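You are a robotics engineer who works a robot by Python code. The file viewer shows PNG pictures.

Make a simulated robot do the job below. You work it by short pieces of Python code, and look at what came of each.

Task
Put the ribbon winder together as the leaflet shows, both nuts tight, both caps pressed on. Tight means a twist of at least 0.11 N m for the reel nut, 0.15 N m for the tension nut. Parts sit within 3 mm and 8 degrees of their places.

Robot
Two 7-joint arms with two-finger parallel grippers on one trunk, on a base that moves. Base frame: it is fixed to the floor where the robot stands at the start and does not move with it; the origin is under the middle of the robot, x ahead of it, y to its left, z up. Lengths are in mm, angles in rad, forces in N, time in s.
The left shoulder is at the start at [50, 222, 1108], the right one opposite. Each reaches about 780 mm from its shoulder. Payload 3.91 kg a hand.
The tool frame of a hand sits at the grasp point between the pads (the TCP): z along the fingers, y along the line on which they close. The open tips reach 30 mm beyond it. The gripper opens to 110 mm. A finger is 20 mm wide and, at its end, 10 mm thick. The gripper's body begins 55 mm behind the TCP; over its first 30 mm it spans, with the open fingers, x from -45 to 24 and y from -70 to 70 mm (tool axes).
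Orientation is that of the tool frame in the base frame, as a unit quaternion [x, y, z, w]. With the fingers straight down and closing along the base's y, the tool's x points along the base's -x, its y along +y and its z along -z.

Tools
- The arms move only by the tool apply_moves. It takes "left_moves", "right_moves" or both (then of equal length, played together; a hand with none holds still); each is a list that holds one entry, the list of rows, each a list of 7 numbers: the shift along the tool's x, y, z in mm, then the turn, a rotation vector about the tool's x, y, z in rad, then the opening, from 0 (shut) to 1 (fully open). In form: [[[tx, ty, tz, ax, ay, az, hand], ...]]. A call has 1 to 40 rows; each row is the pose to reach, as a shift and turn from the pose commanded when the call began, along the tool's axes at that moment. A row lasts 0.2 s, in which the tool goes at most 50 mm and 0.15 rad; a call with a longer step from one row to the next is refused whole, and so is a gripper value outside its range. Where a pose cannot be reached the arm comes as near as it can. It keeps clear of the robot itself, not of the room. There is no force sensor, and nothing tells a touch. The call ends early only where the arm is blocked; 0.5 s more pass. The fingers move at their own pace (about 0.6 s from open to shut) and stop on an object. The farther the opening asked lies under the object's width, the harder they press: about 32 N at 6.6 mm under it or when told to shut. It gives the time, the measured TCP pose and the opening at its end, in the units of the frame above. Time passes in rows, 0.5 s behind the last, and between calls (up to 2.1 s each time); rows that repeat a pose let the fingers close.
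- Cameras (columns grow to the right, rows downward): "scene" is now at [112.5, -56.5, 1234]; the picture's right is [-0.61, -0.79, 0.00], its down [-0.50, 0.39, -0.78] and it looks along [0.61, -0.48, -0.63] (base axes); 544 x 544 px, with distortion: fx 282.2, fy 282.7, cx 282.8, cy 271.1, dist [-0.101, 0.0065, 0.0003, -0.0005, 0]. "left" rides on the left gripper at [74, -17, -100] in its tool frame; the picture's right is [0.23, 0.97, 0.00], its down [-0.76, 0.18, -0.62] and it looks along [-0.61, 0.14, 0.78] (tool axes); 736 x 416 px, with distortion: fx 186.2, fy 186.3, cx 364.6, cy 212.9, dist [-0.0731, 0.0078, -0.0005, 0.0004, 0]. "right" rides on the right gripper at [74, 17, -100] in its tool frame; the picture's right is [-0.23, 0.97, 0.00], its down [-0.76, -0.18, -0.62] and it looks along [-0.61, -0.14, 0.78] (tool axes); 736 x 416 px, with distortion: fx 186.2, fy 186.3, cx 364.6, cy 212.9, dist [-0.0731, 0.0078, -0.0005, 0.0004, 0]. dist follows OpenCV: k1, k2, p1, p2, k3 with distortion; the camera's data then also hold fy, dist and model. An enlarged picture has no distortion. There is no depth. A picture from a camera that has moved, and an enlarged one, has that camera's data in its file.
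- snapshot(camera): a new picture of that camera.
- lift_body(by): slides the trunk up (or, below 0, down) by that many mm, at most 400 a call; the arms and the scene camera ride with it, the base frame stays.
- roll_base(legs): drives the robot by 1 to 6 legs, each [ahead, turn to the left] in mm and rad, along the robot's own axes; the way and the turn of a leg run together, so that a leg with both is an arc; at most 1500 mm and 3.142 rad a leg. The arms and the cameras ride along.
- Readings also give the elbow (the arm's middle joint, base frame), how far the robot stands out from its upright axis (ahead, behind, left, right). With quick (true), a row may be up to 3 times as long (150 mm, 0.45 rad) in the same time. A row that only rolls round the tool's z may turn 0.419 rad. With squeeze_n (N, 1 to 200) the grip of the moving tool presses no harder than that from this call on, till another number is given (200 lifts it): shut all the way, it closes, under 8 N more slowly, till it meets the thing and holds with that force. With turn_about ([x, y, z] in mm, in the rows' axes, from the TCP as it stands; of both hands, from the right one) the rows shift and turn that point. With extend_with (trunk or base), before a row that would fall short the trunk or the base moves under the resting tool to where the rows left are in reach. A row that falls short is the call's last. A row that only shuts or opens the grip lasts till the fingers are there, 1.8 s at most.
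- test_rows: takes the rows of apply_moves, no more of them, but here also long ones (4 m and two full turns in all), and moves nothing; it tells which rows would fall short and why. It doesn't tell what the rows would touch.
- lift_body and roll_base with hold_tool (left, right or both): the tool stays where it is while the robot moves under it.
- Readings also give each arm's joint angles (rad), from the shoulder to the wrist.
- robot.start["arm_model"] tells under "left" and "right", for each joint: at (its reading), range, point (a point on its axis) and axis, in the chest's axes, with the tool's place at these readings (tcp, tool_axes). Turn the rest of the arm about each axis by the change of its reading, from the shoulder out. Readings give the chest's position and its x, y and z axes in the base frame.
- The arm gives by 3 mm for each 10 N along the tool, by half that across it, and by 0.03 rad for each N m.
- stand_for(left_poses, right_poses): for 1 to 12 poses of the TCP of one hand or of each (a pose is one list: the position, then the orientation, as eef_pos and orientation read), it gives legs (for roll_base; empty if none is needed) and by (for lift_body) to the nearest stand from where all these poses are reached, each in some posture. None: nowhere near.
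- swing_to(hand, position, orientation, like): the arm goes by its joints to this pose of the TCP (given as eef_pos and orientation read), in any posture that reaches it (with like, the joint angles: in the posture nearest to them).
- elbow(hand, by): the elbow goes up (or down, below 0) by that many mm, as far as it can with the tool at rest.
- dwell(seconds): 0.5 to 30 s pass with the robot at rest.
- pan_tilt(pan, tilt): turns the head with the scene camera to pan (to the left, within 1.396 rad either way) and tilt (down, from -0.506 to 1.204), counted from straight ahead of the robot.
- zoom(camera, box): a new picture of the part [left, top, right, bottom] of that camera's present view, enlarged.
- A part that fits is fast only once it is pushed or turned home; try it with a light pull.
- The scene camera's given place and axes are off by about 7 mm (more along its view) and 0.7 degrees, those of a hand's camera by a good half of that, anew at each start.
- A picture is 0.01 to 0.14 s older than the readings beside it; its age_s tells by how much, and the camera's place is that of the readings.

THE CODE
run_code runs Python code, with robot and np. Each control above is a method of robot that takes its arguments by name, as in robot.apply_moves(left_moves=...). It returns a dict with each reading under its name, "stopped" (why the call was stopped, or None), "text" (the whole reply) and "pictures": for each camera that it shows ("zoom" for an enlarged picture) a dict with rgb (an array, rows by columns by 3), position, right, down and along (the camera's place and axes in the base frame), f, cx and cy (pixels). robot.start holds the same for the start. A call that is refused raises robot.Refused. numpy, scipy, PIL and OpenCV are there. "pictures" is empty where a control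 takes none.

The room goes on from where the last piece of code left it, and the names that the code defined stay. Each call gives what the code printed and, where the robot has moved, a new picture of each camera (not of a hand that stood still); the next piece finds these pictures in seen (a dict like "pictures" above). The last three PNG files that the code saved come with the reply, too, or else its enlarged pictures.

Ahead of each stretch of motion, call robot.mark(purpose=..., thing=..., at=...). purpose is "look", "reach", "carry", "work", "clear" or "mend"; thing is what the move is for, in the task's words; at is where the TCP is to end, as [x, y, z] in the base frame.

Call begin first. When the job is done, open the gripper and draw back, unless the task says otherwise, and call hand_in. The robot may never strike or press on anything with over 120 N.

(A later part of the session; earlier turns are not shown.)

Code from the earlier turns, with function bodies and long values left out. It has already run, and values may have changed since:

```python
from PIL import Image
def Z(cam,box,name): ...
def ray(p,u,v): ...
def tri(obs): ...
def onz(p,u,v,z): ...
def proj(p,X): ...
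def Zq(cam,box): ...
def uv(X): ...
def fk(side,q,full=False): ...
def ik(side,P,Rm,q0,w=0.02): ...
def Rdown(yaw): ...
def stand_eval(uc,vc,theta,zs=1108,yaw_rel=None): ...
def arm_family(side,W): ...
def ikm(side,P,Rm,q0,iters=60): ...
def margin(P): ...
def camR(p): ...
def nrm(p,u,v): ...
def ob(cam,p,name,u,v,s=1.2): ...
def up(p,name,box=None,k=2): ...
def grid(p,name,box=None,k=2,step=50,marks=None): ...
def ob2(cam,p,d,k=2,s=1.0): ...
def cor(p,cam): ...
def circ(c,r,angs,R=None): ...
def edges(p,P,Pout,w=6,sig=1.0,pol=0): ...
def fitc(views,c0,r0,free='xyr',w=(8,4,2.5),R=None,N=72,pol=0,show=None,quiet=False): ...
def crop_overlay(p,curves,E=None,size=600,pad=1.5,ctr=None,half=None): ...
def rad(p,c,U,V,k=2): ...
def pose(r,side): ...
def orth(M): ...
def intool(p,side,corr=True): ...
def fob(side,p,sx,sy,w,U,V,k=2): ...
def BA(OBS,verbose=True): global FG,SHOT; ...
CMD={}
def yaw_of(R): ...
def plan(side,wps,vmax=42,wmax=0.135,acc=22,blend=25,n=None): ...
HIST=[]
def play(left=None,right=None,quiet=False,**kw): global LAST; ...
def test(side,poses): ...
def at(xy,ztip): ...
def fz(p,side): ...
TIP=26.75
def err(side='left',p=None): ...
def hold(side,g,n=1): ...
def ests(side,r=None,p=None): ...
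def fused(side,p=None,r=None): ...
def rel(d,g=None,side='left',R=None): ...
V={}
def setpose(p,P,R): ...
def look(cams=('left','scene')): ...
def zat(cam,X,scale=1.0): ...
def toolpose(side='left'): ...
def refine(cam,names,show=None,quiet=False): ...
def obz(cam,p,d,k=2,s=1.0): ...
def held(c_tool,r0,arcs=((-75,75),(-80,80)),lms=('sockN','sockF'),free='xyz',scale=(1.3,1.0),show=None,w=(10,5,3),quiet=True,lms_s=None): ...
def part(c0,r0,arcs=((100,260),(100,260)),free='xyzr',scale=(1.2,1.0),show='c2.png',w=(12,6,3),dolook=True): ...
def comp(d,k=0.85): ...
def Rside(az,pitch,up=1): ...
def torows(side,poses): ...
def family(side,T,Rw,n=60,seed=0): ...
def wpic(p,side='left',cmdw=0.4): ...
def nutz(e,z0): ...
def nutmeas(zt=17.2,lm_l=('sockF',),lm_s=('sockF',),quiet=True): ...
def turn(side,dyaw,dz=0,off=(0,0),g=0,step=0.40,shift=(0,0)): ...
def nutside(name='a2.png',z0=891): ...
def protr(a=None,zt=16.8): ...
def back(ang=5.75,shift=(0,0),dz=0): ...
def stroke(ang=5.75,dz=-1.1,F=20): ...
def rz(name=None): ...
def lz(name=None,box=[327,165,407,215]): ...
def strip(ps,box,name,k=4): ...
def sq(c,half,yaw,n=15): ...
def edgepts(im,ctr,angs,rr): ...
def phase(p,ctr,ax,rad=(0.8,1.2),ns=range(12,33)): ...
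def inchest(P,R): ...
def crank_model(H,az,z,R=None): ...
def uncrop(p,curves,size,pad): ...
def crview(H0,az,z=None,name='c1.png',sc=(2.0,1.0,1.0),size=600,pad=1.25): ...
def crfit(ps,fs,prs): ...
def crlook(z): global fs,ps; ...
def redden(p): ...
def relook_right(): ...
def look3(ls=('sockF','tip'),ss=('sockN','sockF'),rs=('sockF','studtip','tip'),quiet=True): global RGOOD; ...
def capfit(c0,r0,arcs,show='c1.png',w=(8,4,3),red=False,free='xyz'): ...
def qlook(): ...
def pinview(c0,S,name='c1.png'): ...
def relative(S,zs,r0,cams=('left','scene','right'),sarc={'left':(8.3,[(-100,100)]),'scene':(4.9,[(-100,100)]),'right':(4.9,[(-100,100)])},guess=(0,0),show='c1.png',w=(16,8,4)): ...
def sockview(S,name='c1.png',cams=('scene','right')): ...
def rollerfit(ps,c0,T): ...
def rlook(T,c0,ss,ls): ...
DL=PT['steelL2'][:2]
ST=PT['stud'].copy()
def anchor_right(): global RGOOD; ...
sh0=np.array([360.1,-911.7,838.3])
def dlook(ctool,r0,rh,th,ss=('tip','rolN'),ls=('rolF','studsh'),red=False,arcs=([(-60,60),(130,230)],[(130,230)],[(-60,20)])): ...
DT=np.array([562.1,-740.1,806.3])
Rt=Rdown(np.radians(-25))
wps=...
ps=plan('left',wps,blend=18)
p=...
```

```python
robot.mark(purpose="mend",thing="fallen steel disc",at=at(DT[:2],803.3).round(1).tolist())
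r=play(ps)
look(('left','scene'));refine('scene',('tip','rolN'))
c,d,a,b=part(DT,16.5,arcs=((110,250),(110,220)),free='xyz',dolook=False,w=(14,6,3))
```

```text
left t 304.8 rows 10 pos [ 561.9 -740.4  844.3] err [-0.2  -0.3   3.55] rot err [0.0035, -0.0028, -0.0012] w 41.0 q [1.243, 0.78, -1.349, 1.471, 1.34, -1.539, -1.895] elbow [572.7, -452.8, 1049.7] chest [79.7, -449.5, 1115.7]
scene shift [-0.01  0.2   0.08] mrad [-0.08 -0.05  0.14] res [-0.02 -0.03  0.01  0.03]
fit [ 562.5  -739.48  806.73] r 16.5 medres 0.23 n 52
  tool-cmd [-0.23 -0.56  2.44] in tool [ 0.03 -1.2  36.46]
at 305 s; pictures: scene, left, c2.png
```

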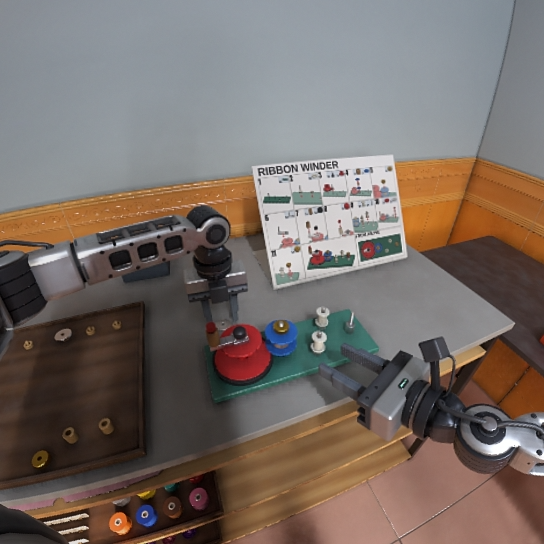

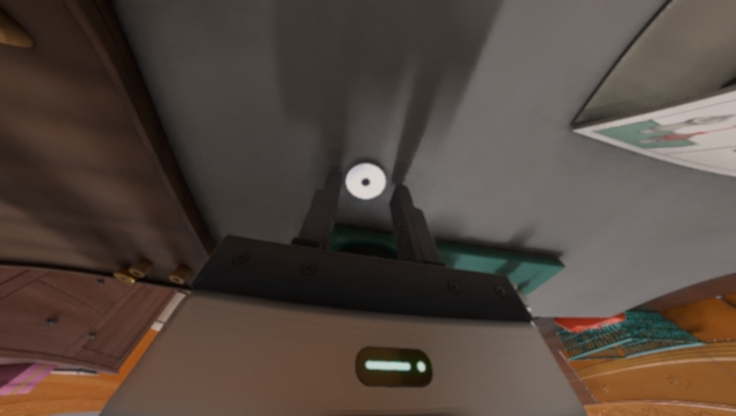

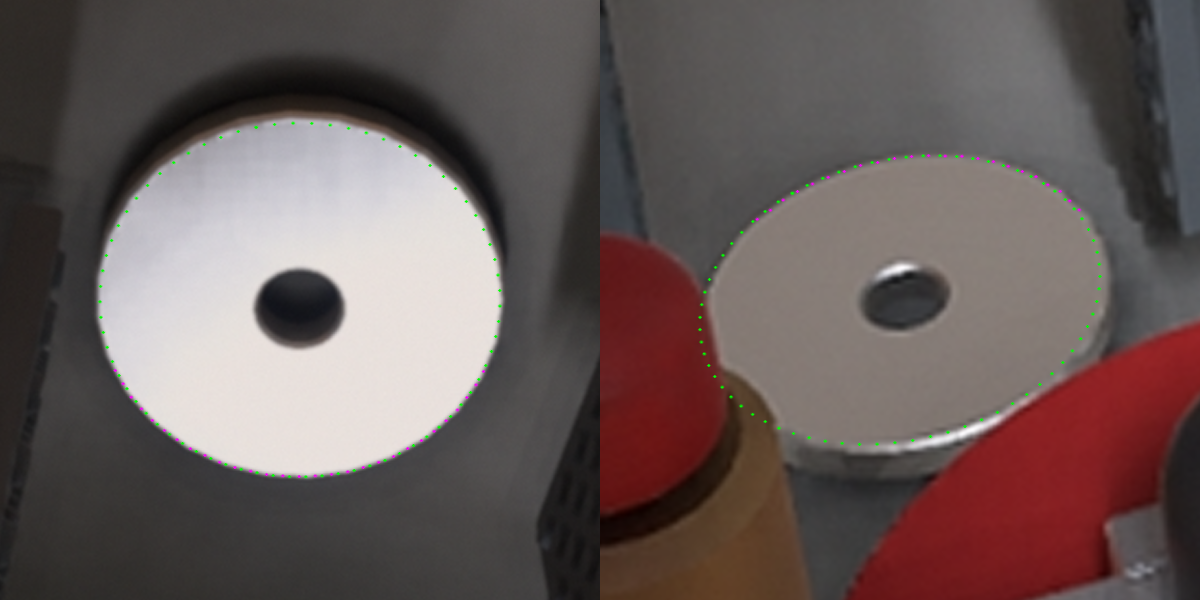

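```python
ps=plan('left',[(at(DT[:2]+[0.3,0.6],802.4),Rt,0.36)],vmax=6,acc=6)
r=play(ps)
look(('left','scene'));refine('scene',('tip','rolN'))
c,d,a,b=part(DT,16.5,arcs=((130,230),(130,200)),free='xyz',dolook=False,w=(14,6,3))
up(a,'a.png',k=1);up(b,'b.png',k=1)
```

```text
left t 306.0 rows 3 pos [ 561.3 -739.5  829.4] err [-1.1   0.    0.25] rot err [0.0035, -0.0028, -0.0012] w 39.1 q [1.26, 0.782, -1.401, 1.464, 1.354, -1.497, -1.894] elbow [574.2, -455.3, 1048.2] chest [80.3, -450.4, 1111.7]
scene shift [ 0.19 -0.04 -0.11] mrad [ 0.06 -0.14 -0.04] res [ 0.02  0.02 -0.02 -0.02]
fit [ 562.51 -739.75  806.72] r 16.5 medres 0.01 n 36
  tool-cmd [-0.35 -0.88  0.54] in tool [ 0.07 -0.69 22.97]
at 306 s; pictures: scene, left, c2.png, a.png, b.png
```

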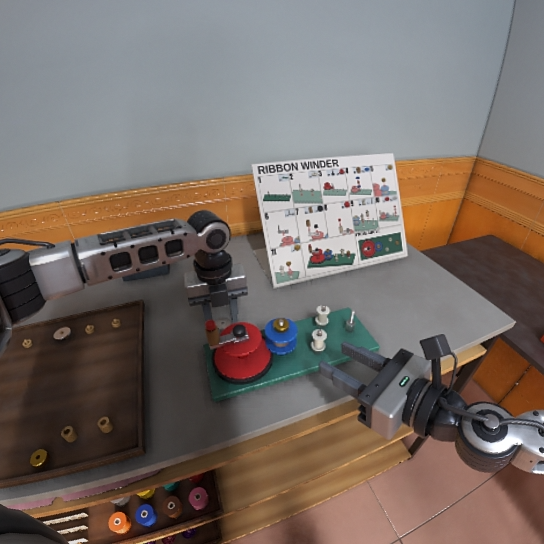

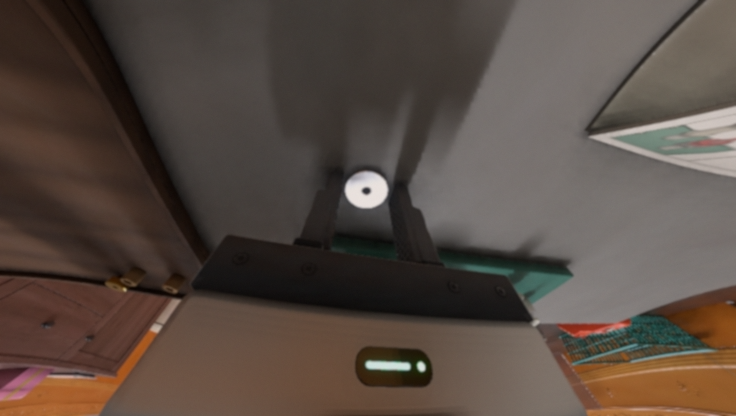

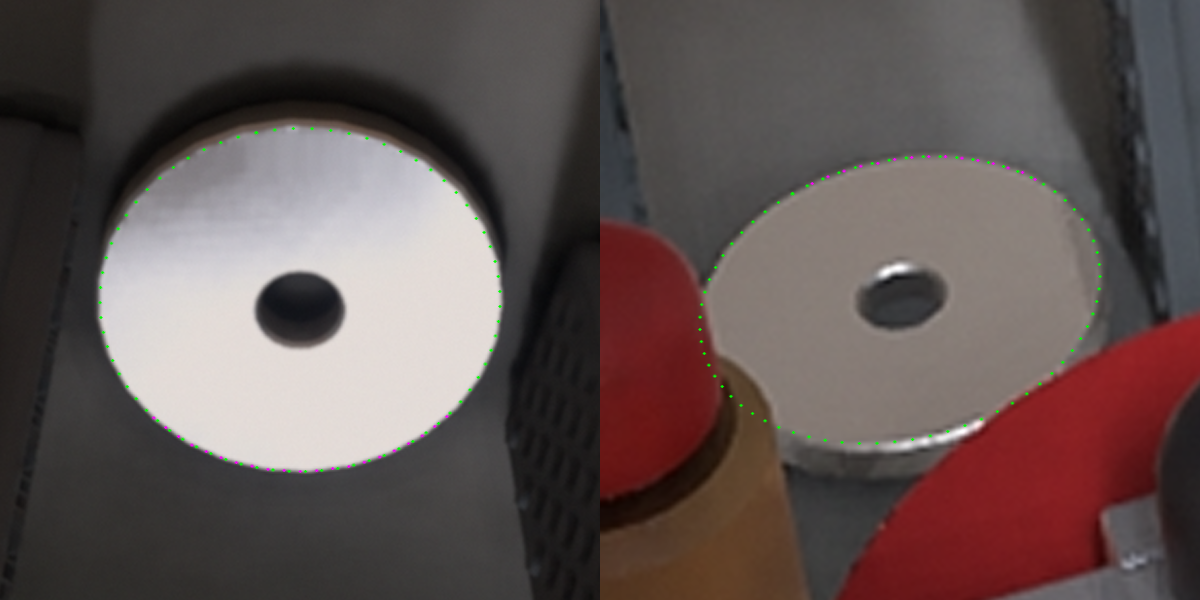

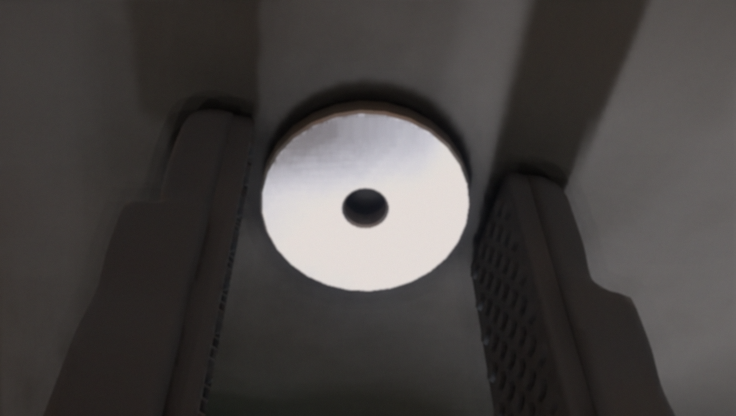

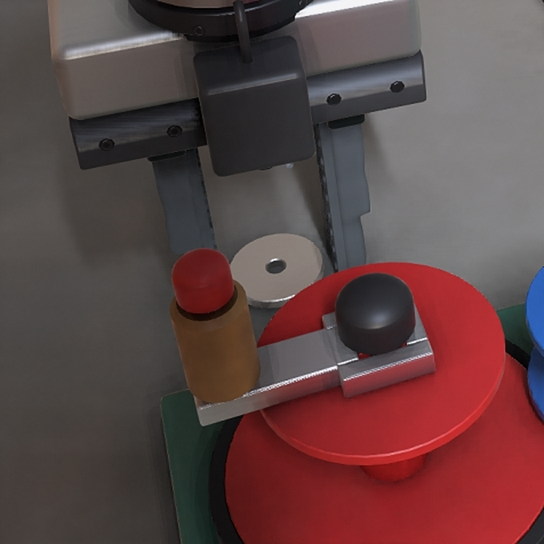

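```python
r=play([rel([0,0,-0.9])]+[rel([0,0,-0.9],g=0.0)]*2,squeeze_n=14)
look(('left',));P,R=toolpose()
a0=zat('left',P+R@np.array([0,0,23.]),1.0);up(a0,'a.png',k=1)
```

```text
left t 307.1 rows 3 pos [ 560.1 -739.7  828.9] err [-2.3  -0.2   0.65] rot err [-0.0028, -0.0035, -0.0012] w 32.9 q [1.258, 0.784, -1.4, 1.47, 1.353, -1.494, -1.89] elbow [575.4, -451.3, 1044.3] chest [80.2, -450.3, 1111.7]
at 307 s; pictures: scene, left, a.png
```

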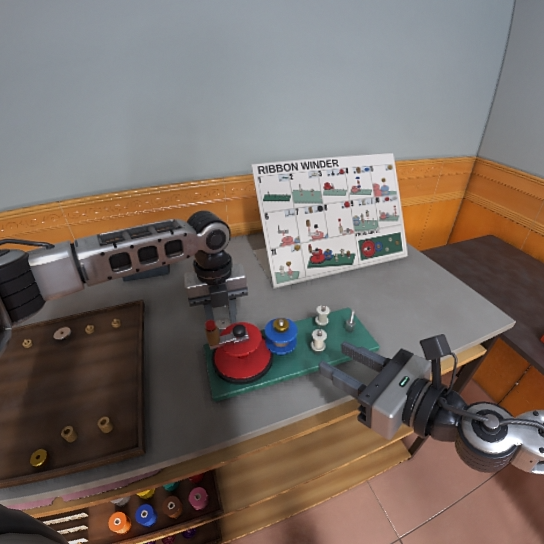

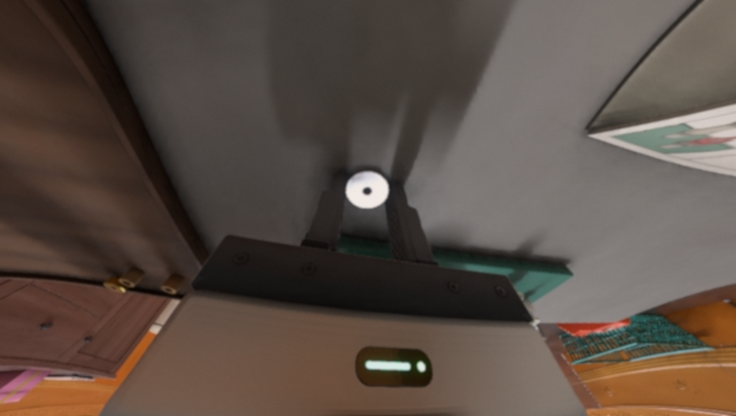

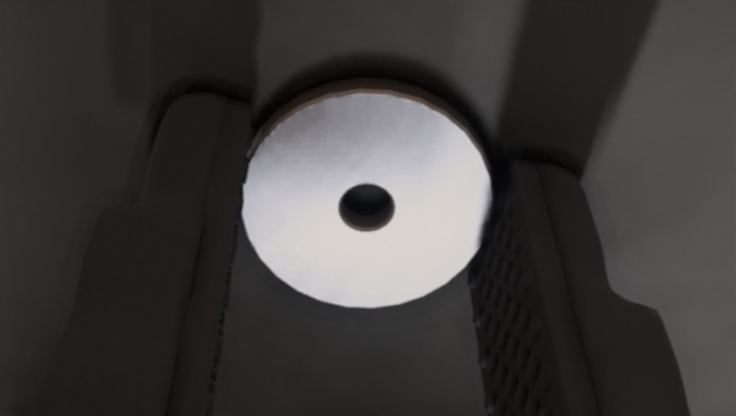

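```python
r=play(plan('left',[rel([0,0,22])],vmax=12,acc=8))
look(('left',));P,R=toolpose()
a1=zat('left',P+R@np.array([0,0,23.]),1.0)
Image.fromarray(np.vstack([a0['rgb'],a1['rgb']])).save('a.png')
```

```text
left t 308.2 rows 4 pos [ 563.6 -741.2  851.2] err [ 1.2  -1.7   0.95] rot err [-0.0028, -0.0035, -0.0012] w 32.9 q [1.29, 0.792, -1.382, 1.482, 1.374, -1.539, -1.892] elbow [577.4, -453.6, 1052.9] chest [80.3, -450.5, 1111.7]
at 308 s; pictures: scene, left, a.png
```

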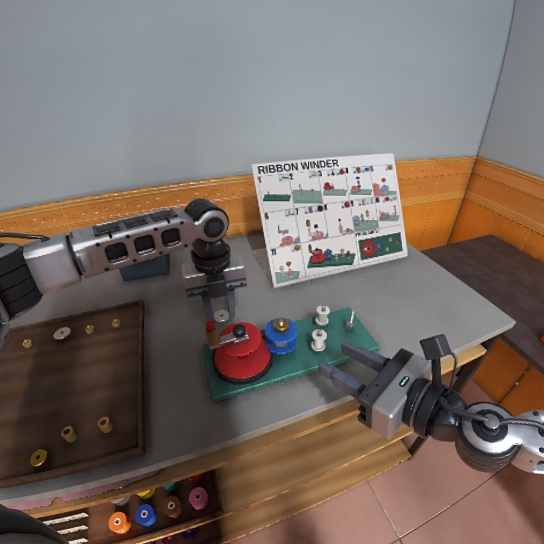

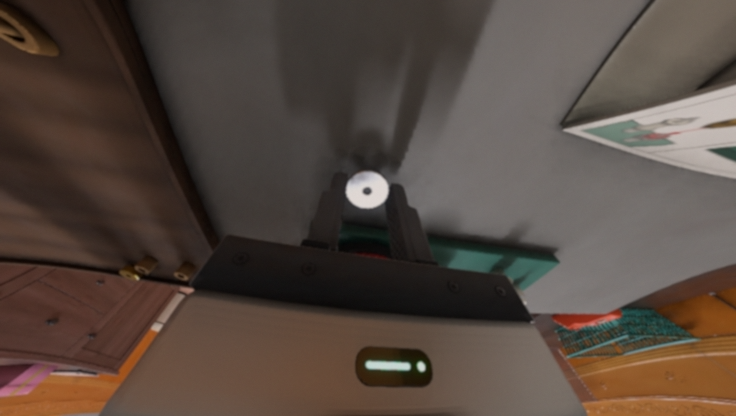

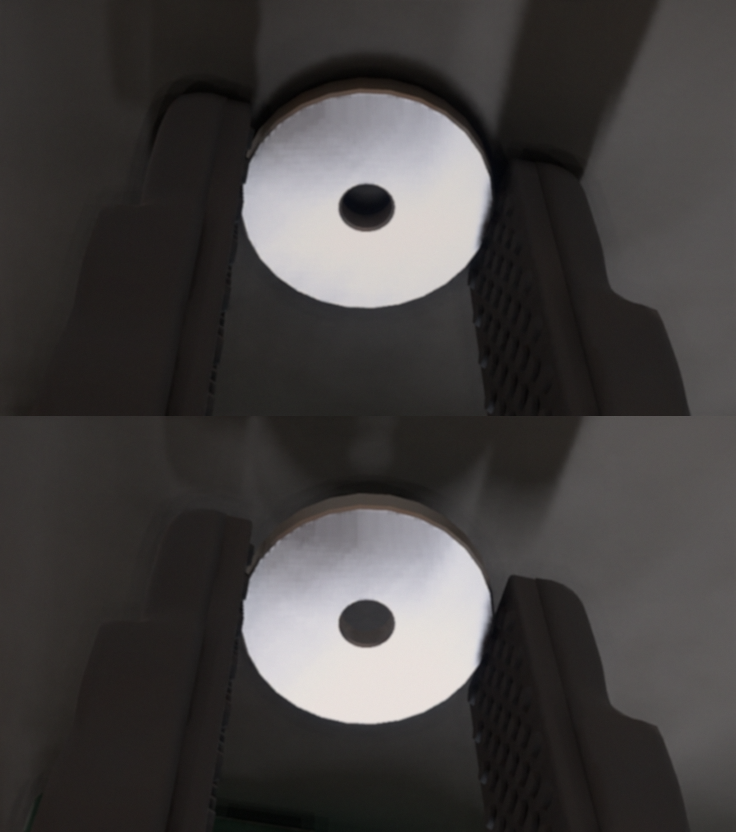

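```python
Rs_=Rdown(np.radians(-62))
robot.mark(purpose="carry",thing="first steel disc",at=at(ST[:2],838.5).round(1).tolist())
wps=[(at((530,-785),893),Rdown(np.radians(-32)),0.0),(at((372,-907),893),Rs_,0.0),(at(ST[:2],875),Rs_,0.0)]
ps=plan('left',wps,vmax=32,acc=12,blend=25)
for p in ps: print((p[0]-[0,0,TIP]).round(0),end=' ')
r=play(ps)
c,ch,ps_=dlook((0,0,23),16.5,3.35,3)
```

```text
[ 560. -742.  828.] [ 554. -751.  841.] [ 544. -765.  863.] [ 532. -781.  884.] [ 513. -798.  893.] [ 489. -816.  893.] [ 466. -835.  893.] [ 442. -853.  893.] [ 418. -871.  893.] [ 394. -890.  893.] [ 373. -906.  891.] [ 363. -910.  880.] [ 360. -912.  875.] left t 311.3 rows 13 pos [ 360.1 -912.5  901.2] err [ 0.14 -0.84 -0.55] rot err [-0.0024, 0.0038, -0.0001] w 32.9 q [1.445, 0.014, -1.396, 0.929, 1.368, -1.628, -2.313] elbow [437.0, -633.8, 1077.6] chest [80.4, -450.4, 1111.7]
scene shift [ 0.1   0.03 -0.12] mrad [-0.   -0.11 -0.08] res [ 0.01  0.03 -0.01 -0.02]
left shift [ 0.57  0.26 -0.96] mrad [ 0.47 -0.05 -0.84] res [ 0.06  0.21 -0.08 -0.27]
right shift [0.18 0.16 0.04] mrad [-0.05 -0.02 -0.17] res [ 0.01 -0.03 -0.01  0.02]
rim-stud [ 0.53 -0.86  7.66] hole-stud [ 1.18 -1.52  8.35] in tool [ 0.27 -0.   22.73] tool err [ 0.46 -0.54 -1.19]
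at 311 s; pictures: scene, left, c1.png
```

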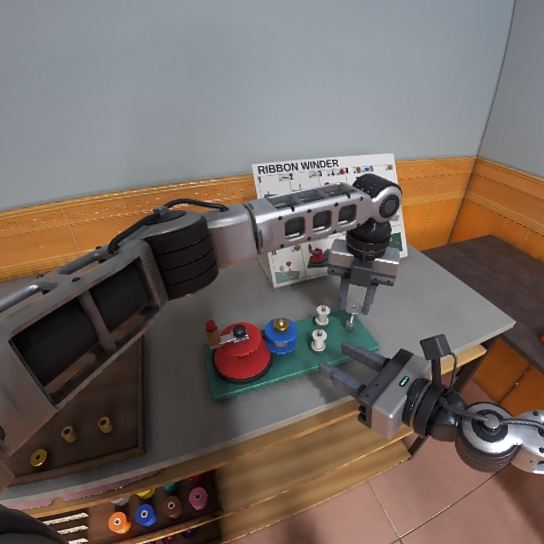

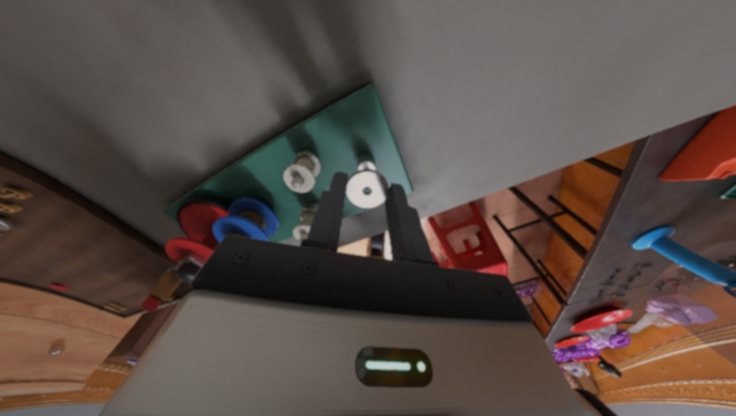

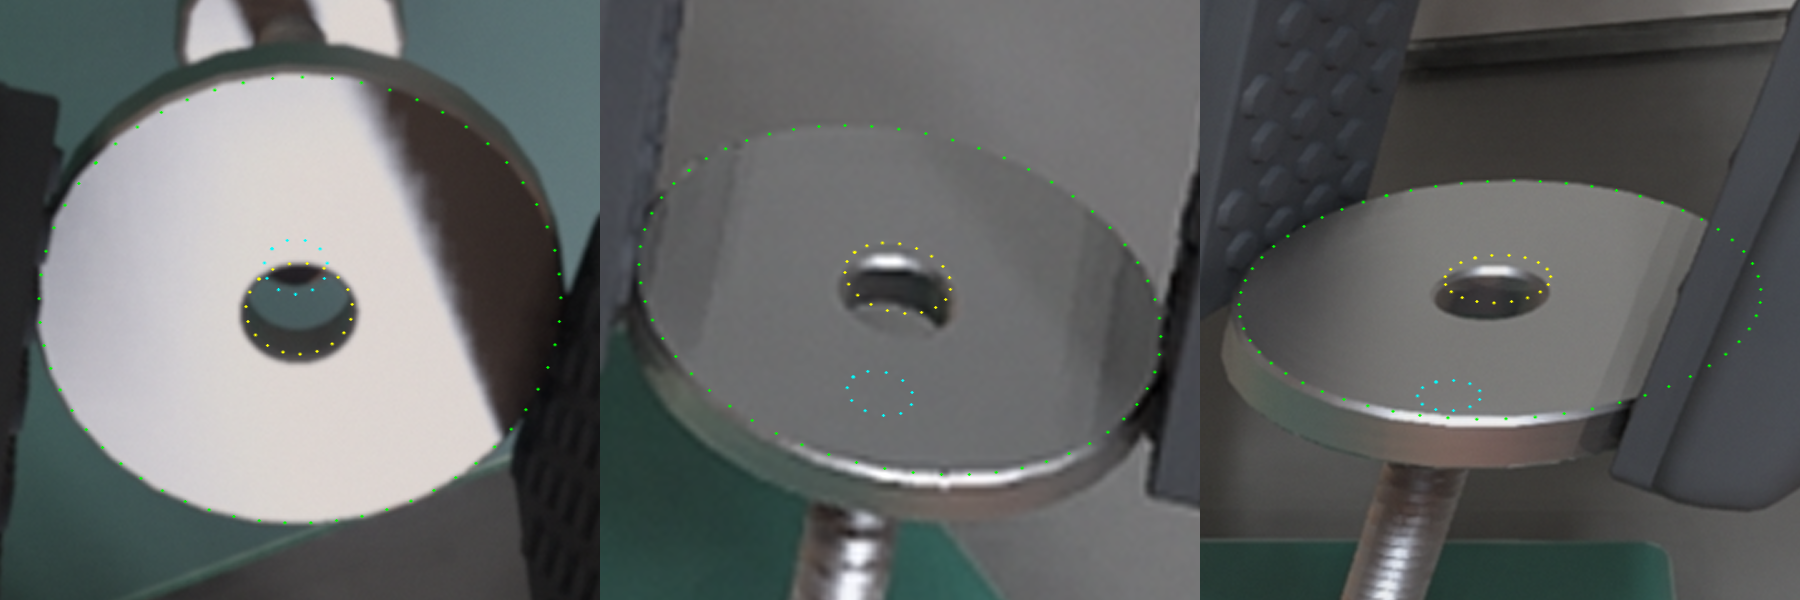

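```python
r=play([rel([-0.35,0.6,-3.0])])
c,ch,ps_=dlook((0.2,0,23),16.6,3.6,3)
```

```text
left t 312.0 rows 1 pos [ 359.7 -911.1  899.2] err [ 0.09 -0.04  0.45] rot err [-0.0024, 0.0038, -0.0001] w 32.9 q [1.422, 0.017, -1.401, 0.932, 1.353, -1.613, -2.311] elbow [436.9, -634.1, 1079.9] chest [79.3, -449.8, 1121.2]
scene shift [ 0.14 -0.03 -0.15] mrad [ 0.   -0.1   0.04] res [ 0.03  0.01 -0.03 -0.01]
left shift [ 0.57 -0.19 -0.83] mrad [ 0.52  0.03 -0.75] res [ 0.05  0.19 -0.06 -0.25]
right shift [ 0.01  0.02 -0.5 ] mrad [-0.16  0.06  0.03] res [-0.01 -0.    0.01  0.01]
rim-stud [0.37 0.07 4.92] hole-stud [ 0.48 -0.03  4.68] in tool [ 0.24 -0.03 22.91] tool err [ 0.62 -0.28 -0.75]
at 312 s; pictures: scene, c1.png
```

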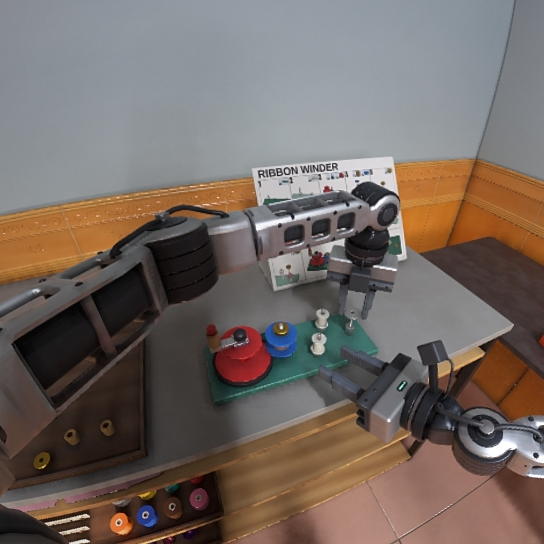

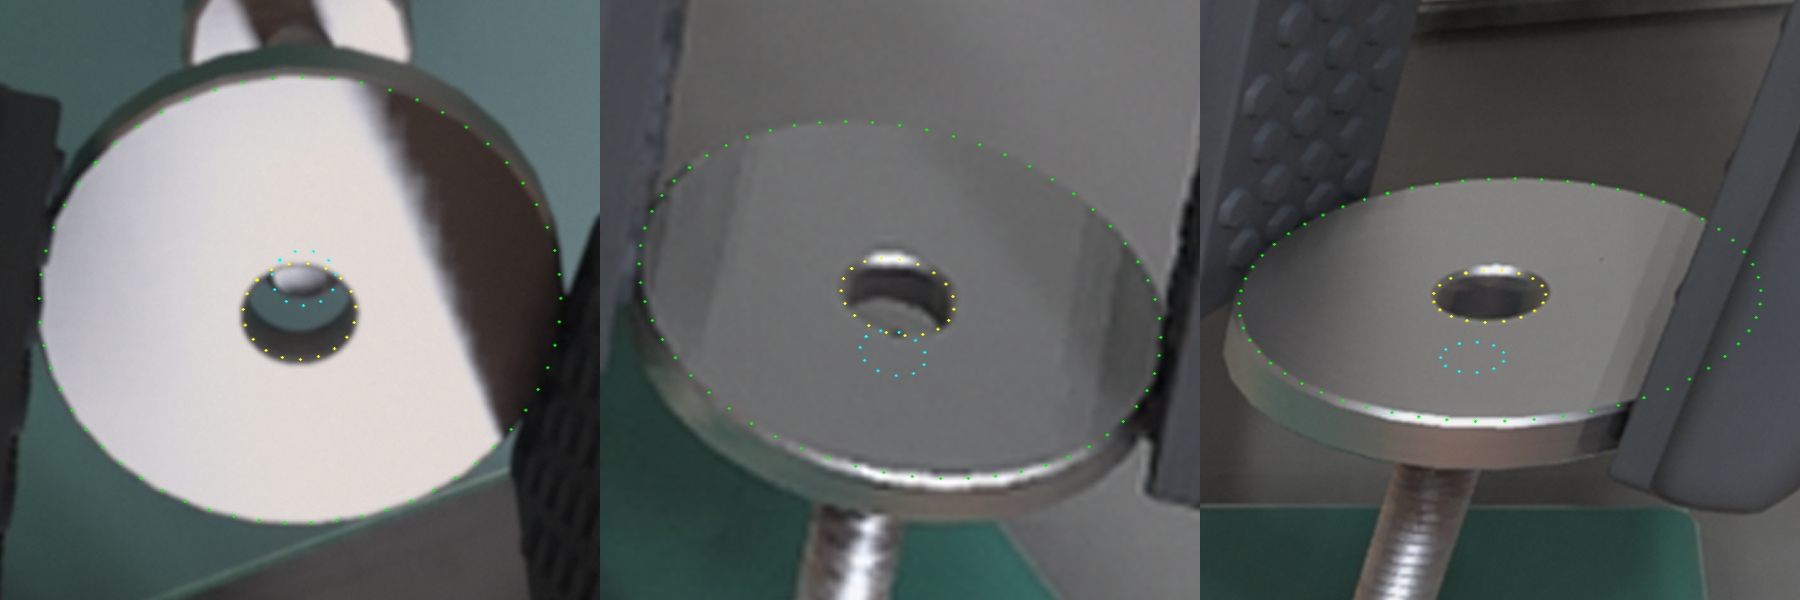

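```python
r=play(plan('left',[rel([-0.2,0,-8.0])],vmax=4,acc=6))
c,ch,ps_=dlook((0.2,0,23),16.6,3.6,3,ls=('rolF',))
```

```text
left t 312.9 rows 3 pos [ 359.  -910.7  890.7] err [-0.41  0.36 -0.05] rot err [-0.0024, 0.0038, -0.0001] w 32.9 q [1.408, 0.017, -1.405, 0.93, 1.346, -1.599, -2.313] elbow [436.0, -630.8, 1076.1] chest [79.2, -449.8, 1121.2]
scene shift [ 0.13  0.03 -0.13] mrad [-0.01 -0.13 -0.  ] res [ 0.02  0.01 -0.02 -0.01]
left shift [ 0.92 -0.33 -0.28] mrad [ 0.19 -0.11  0.05] res [-0.01 -0.02]
right shift [ 0.05  0.   -0.04] mrad [-0.05  0.02 -0.09] res [ 0.01 -0.02 -0.01  0.02]
rim-stud [ 0.05  0.4  -2.64] hole-stud [ 0.19  0.32 -2.79] in tool [ 0.09  0.01 23.09] tool err [ 0.65 -0.06 -0.14]
at 313 s; pictures: scene, left, c1.png
```

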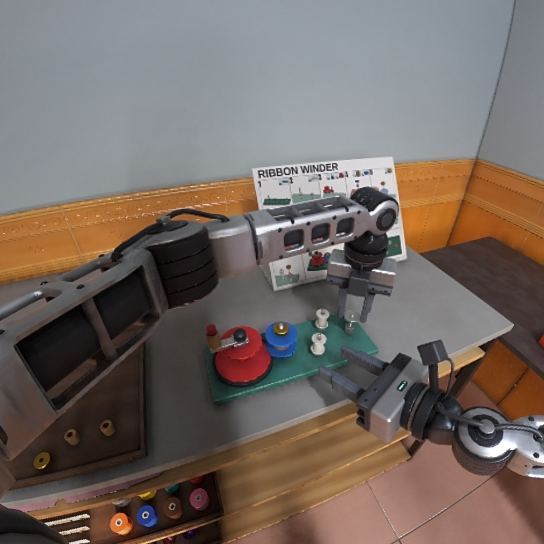

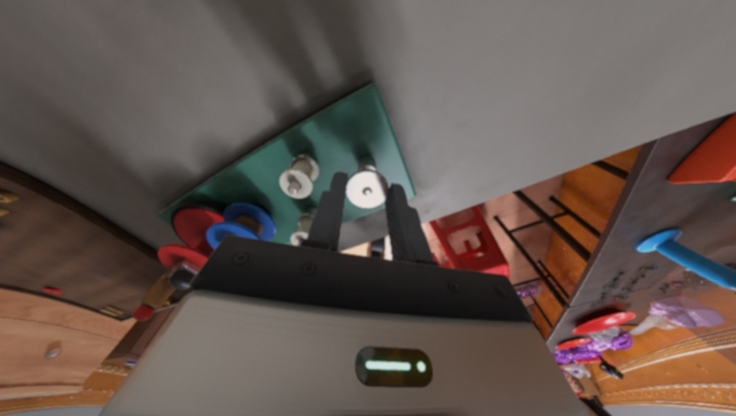

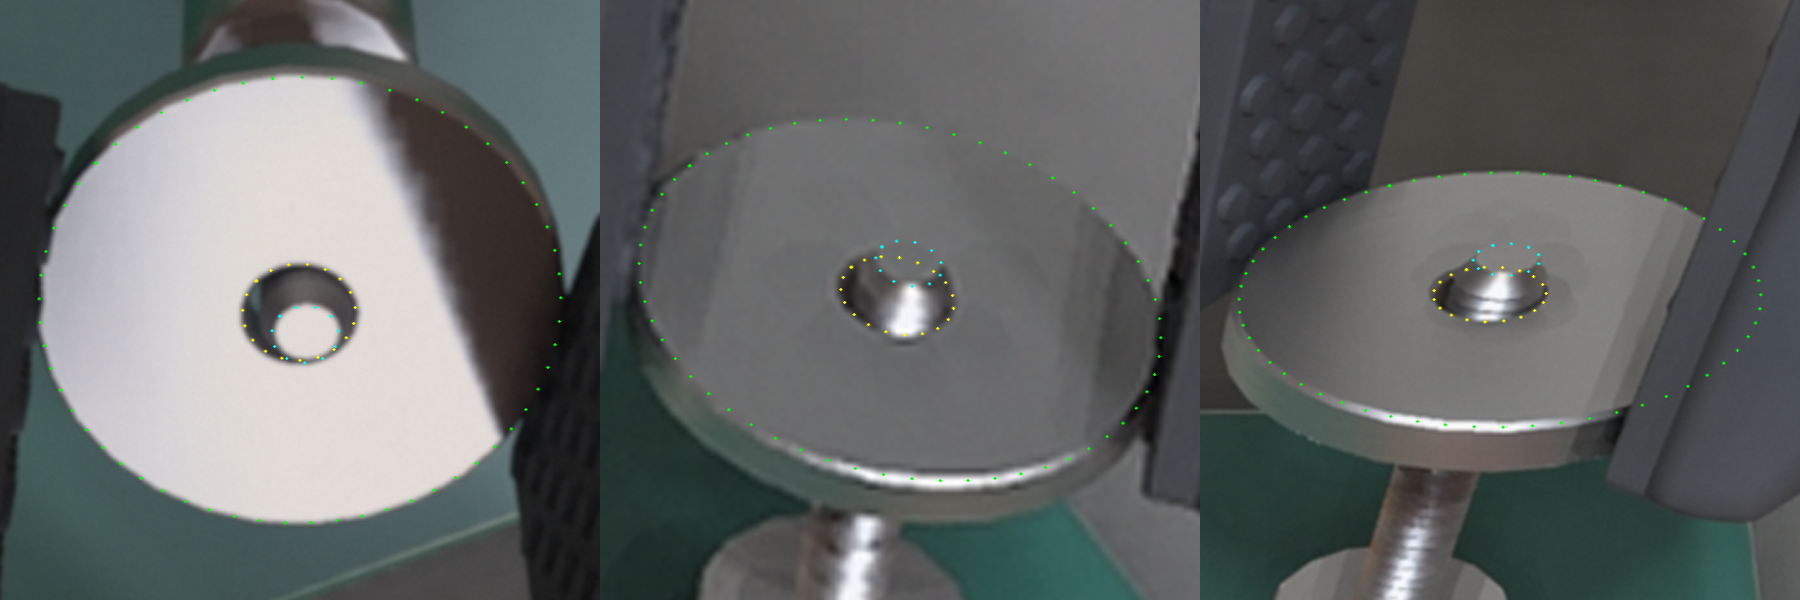

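```python
r=play(plan('left',[rel([0,-0.2,-25.8])],vmax=10,acc=8))
look(('left','scene'));relook_right();refine('scene',('tip','rolN'));refine('right',('rolN','tip'))
ims=[zat(c,sh0+[0,0,5],s)['rgb'] for c,s in (('left',1.2),('right',1.0))]
Image.fromarray(np.vstack(ims)).save('a.png')
P,R=toolpose();print(P-[0,0,23.0])
```

```text
left t 314.0 rows 4 pos [ 357.9 -911.9  866.4] err [-1.51 -0.64  1.45] rot err [-0.0024, 0.0038, -0.0001] w 32.9 q [1.367, 0.005, -1.419, 0.904, 1.319, -1.555, -2.327] elbow [433.2, -633.8, 1063.5] chest [79.2, -449.5, 1121.3]
scene shift [ 0.13 -0.06 -0.14] mrad [ 0.01 -0.08  0.08] res [ 0.03 -0.   -0.03  0.  ]
right shift [0.03 0.13 0.02] mrad [-0.06 -0.02 -0.15] res [ 0.01 -0.02 -0.01  0.02]
[ 358.41 -911.77  843.2 ]
at 314 s; pictures: scene, left, a.png
```

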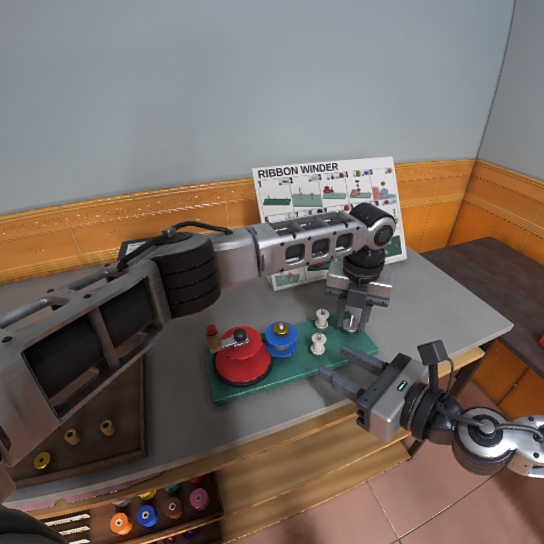

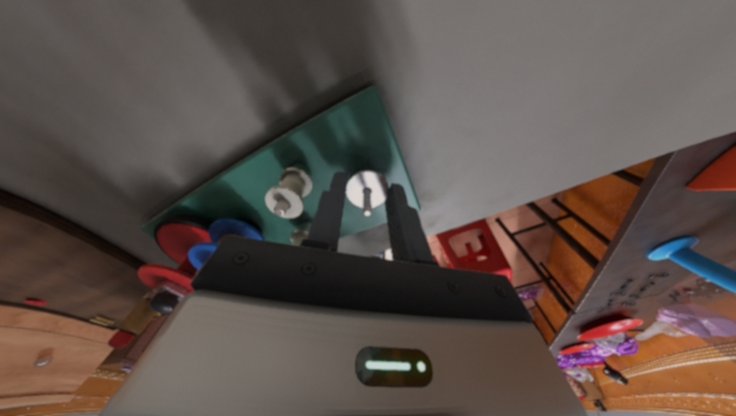

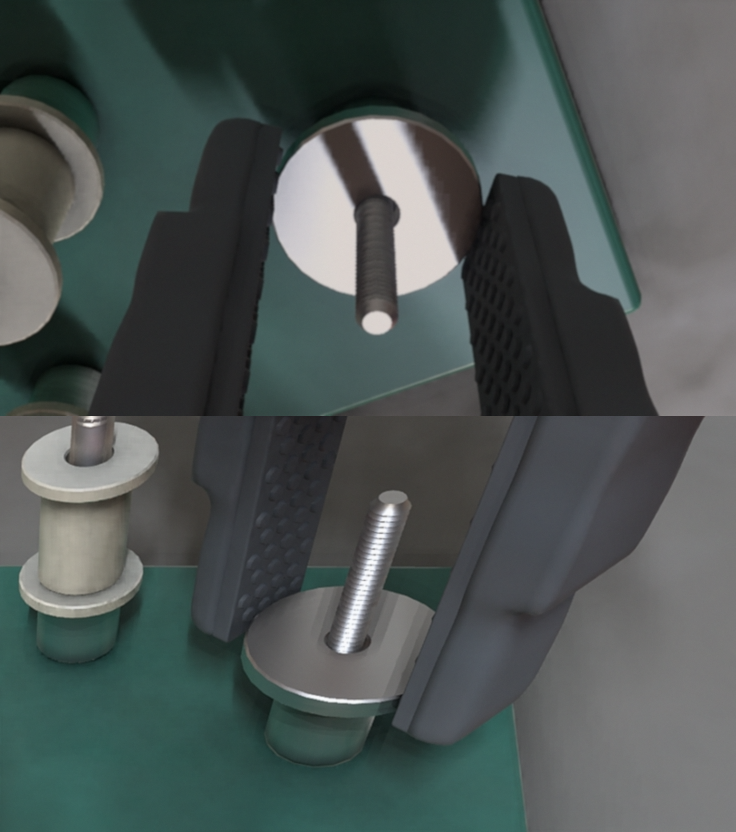

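```python
robot.mark(purpose="clear",thing="first steel disc",at=at(ST[:2],890).round(1).tolist())
r=play([rel([0.3,0,-0.8],g=0.36)],quiet=True)
print(DL)
R15=Rdown(np.radians(15))
robot.mark(purpose="reach",thing="second steel disc",at=at(DL[:2],818).round(1).tolist())
wps=[(at(CMD['left'][0][:2],897),Rs_,0.36),(at((440,-870),900),Rdown(np.radians(-50)),0.38),(at((575,-725),895),Rdown(np.radians(-20)),0.39),(at(DL[:2],865),R15,0.39),(at(DL[:2],832),R15,0.39)]
ps=plan('left',wps,blend=18)
for p in ps: print((p[0]-[0,0,TIP]).round(0),end=' ')
r=play(ps)
c,d,a,b=part(np.array([DL[0],DL[1],823.2]),16.6,arcs=((110,250),(110,250)),free='xyz',w=(14,6,3))
up(a,'a.png',k=1);up(b,'b.png',k=1)
```

```text
[ 748.53 -462.48]
[ 360. -911.  848.] [ 360. -911.  880.] [ 381. -900.  898.] [ 417. -882.  899.] [ 450. -859.  900.] [ 478. -829.  899.] [ 506. -799.  898.] [ 534. -769.  897.] [ 561. -740.  896.] [ 586. -708.  893.] [ 609. -674.  889.] [ 631. -640.  885.] [ 654. -606.  881.] [ 676. -572.  878.] [ 698. -538.  874.] [ 721. -504.  870.] [ 743. -471.  866.] [ 749. -462.  843.] [ 749. -462.  832.] left t 318.7 rows 19 pos [ 748.3 -462.4  859.6] err [-0.23  0.08  0.85] rot err [-0.0008, 0.006, 0.003] w 43.0 q [1.037, 1.508, -1.239, 1.431, 1.571, -1.368, -1.944] elbow [564.1, -248.1, 1107.2] chest [80.5, -449.5, 1120.7]
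fit [ 748.93 -462.21  822.73] r 16.6 medres 0.25 n 58
  tool-cmd [-0.11 -0.38  0.42] in tool [ 0.81 -0.5  36.44]
at 319 s; pictures: scene, left, c2.png, a.png, b.png
```

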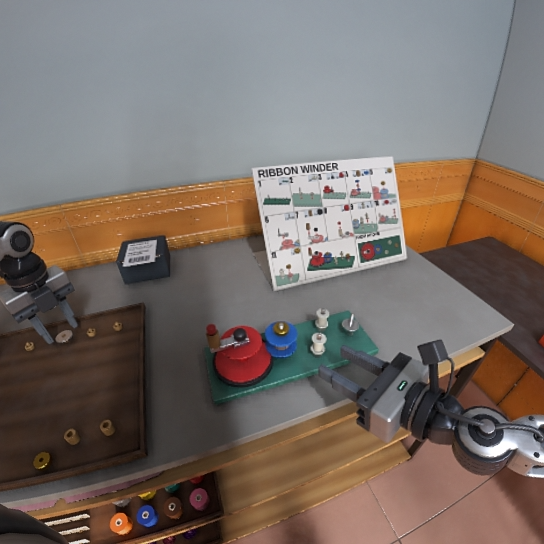

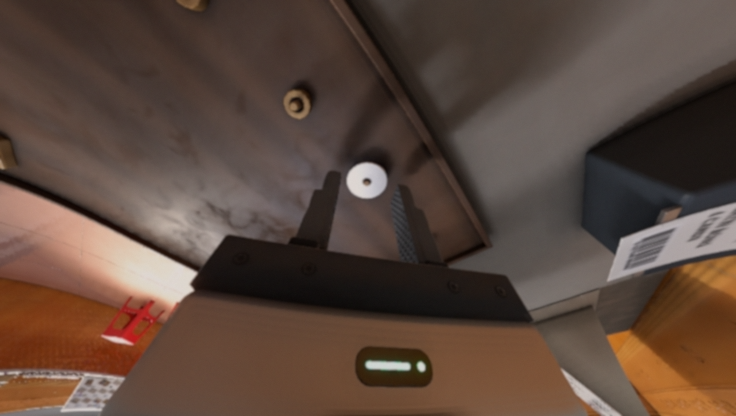

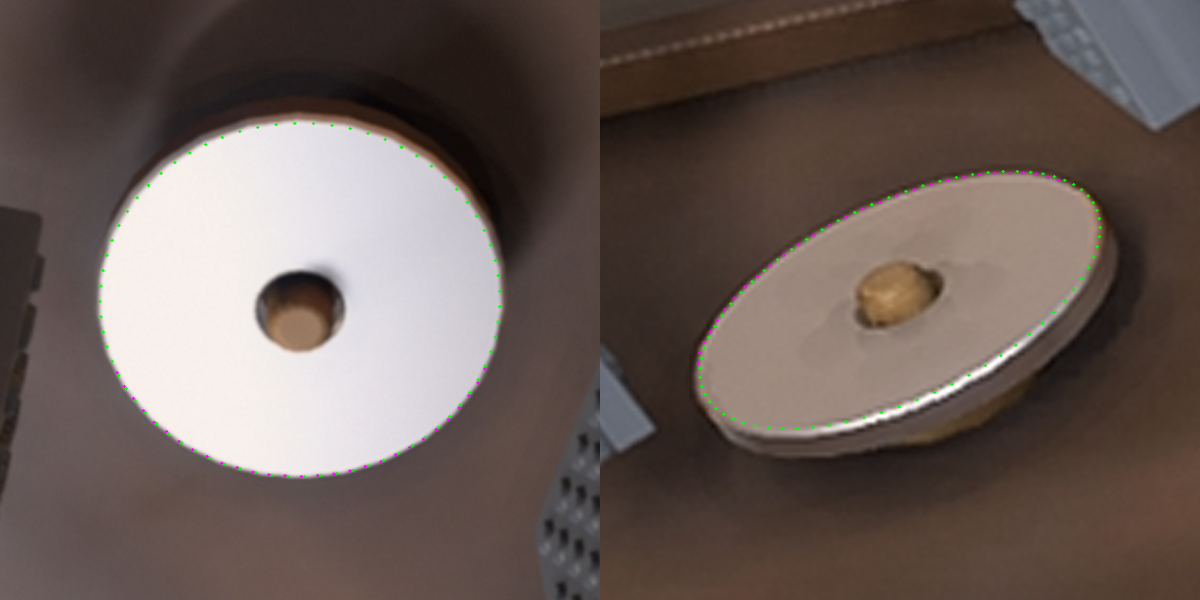

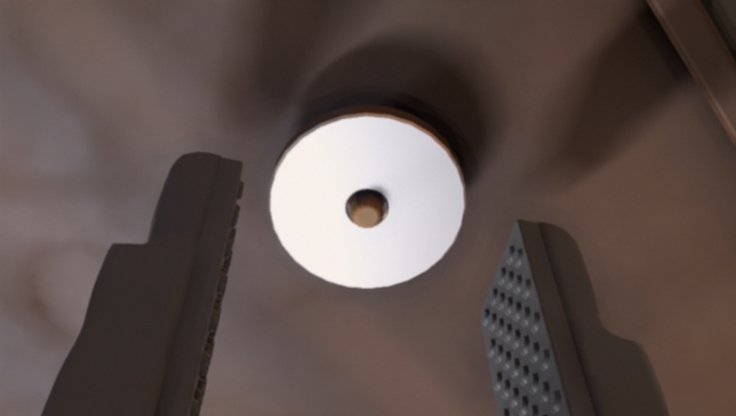

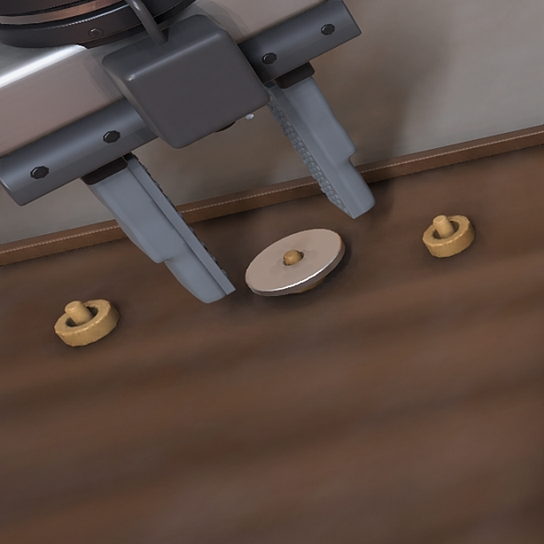

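```python
dd=R15@np.array([0.55,-0.35,14.3])
r=play(plan('left',[rel(dd,g=0.36)],vmax=8,acc=8))
c,d,a,b=part(np.array([748.9,-462.2,822.8]),16.6,arcs=((130,230),(130,230)),free='xyz',w=(14,6,3))
```

```text
left t 320.1 rows 3 pos [ 749.1 -462.2  845.1] err [ 0.13 -0.2   0.65] rot err [0.0015, 0.0042, 0.003] w 44.9 q [1.012, 1.494, -1.251, 1.414, 1.571, -1.332, -1.951] elbow [565.8, -251.0, 1105.9] chest [80.4, -449.4, 1120.7]
fit [ 748.98 -461.75  822.63] r 16.6 medres 0.02 n 42
  tool-cmd [ 0.19 -0.68  0.45] in tool [ 0.14 -0.9  22.27]
at 320 s; pictures: scene, left, c2.png
```

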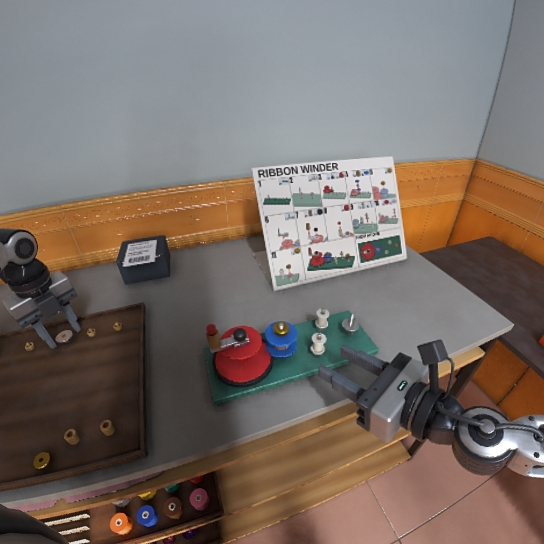

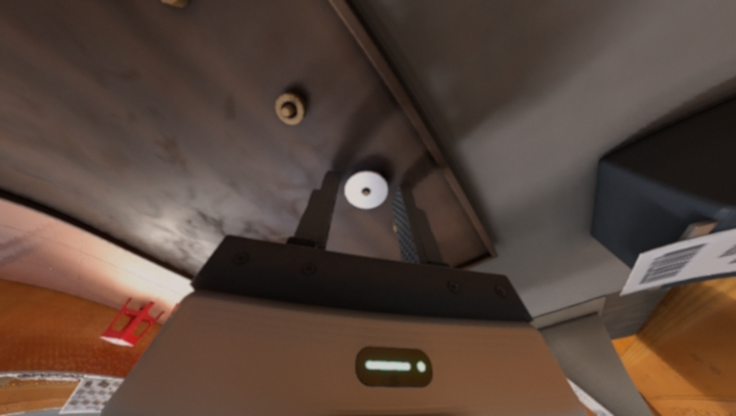

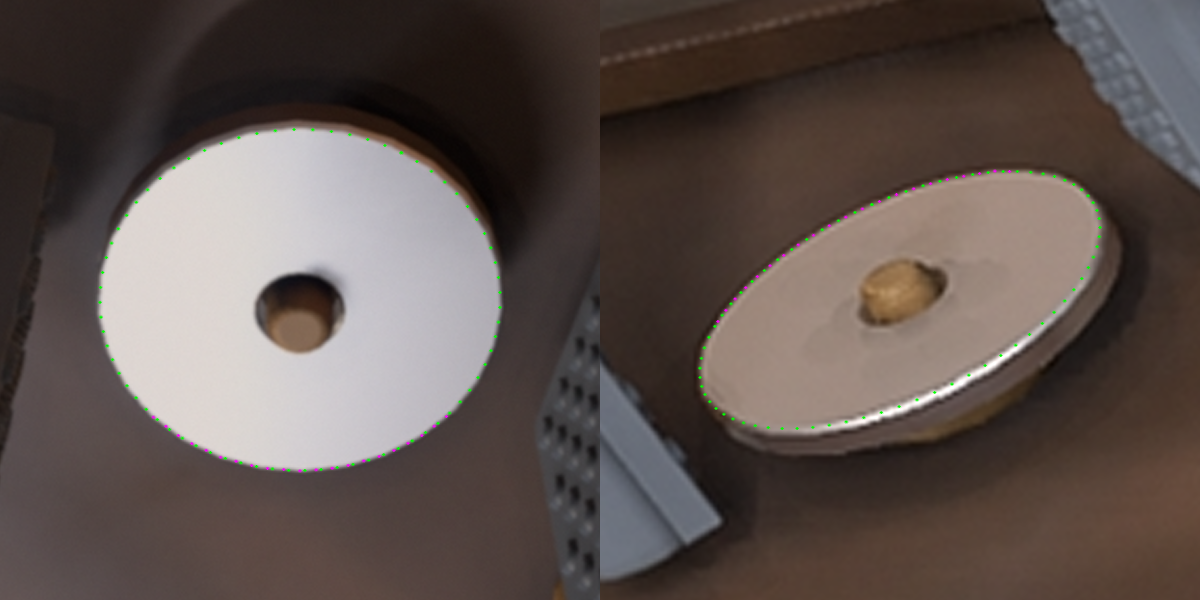

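```python
dd=R15@np.array([0,-0.5,0])
r=play([rel(dd),rel(dd,g=0.0),rel(dd,g=0.0)],squeeze_n=14)
look(('left',));P,R=toolpose()
a0=zat('left',P+R@np.array([0,0,23.]),1.0)
robot.mark(purpose="carry",thing="second steel disc",at=at(ST[:2],842).round(1).tolist())
r=play(plan('left',[rel([0,0,18])],vmax=7,acc=5))
look(('left',));P,R=toolpose()
a1=zat('left',P+R@np.array([0,0,23.]),1.0)
Image.fromarray(np.vstack([a0['rgb'],a1['rgb']])).save('a.png')
```

```text
left t 321.2 rows 3 pos [ 748.3 -462.5  844.8] err [-0.54 -0.99  0.35] rot err [0.0015, 0.0042, 0.003] w 33.1 q [1.011, 1.499, -1.253, 1.419, 1.573, -1.328, -1.951] elbow [563.5, -249.3, 1105.5] chest [80.4, -449.5, 1120.7]
left t 322.3 rows 4 pos [ 747.6 -462.7  862.4] err [-1.24 -1.19 -0.05] rot err [0.0015, 0.0042, 0.003] w 33.1 q [1.033, 1.515, -1.225, 1.438, 1.571, -1.381, -1.946] elbow [562.1, -247.2, 1107.1] chest [80.5, -449.4, 1120.6]
at 322 s; pictures: scene, left, a.png
```

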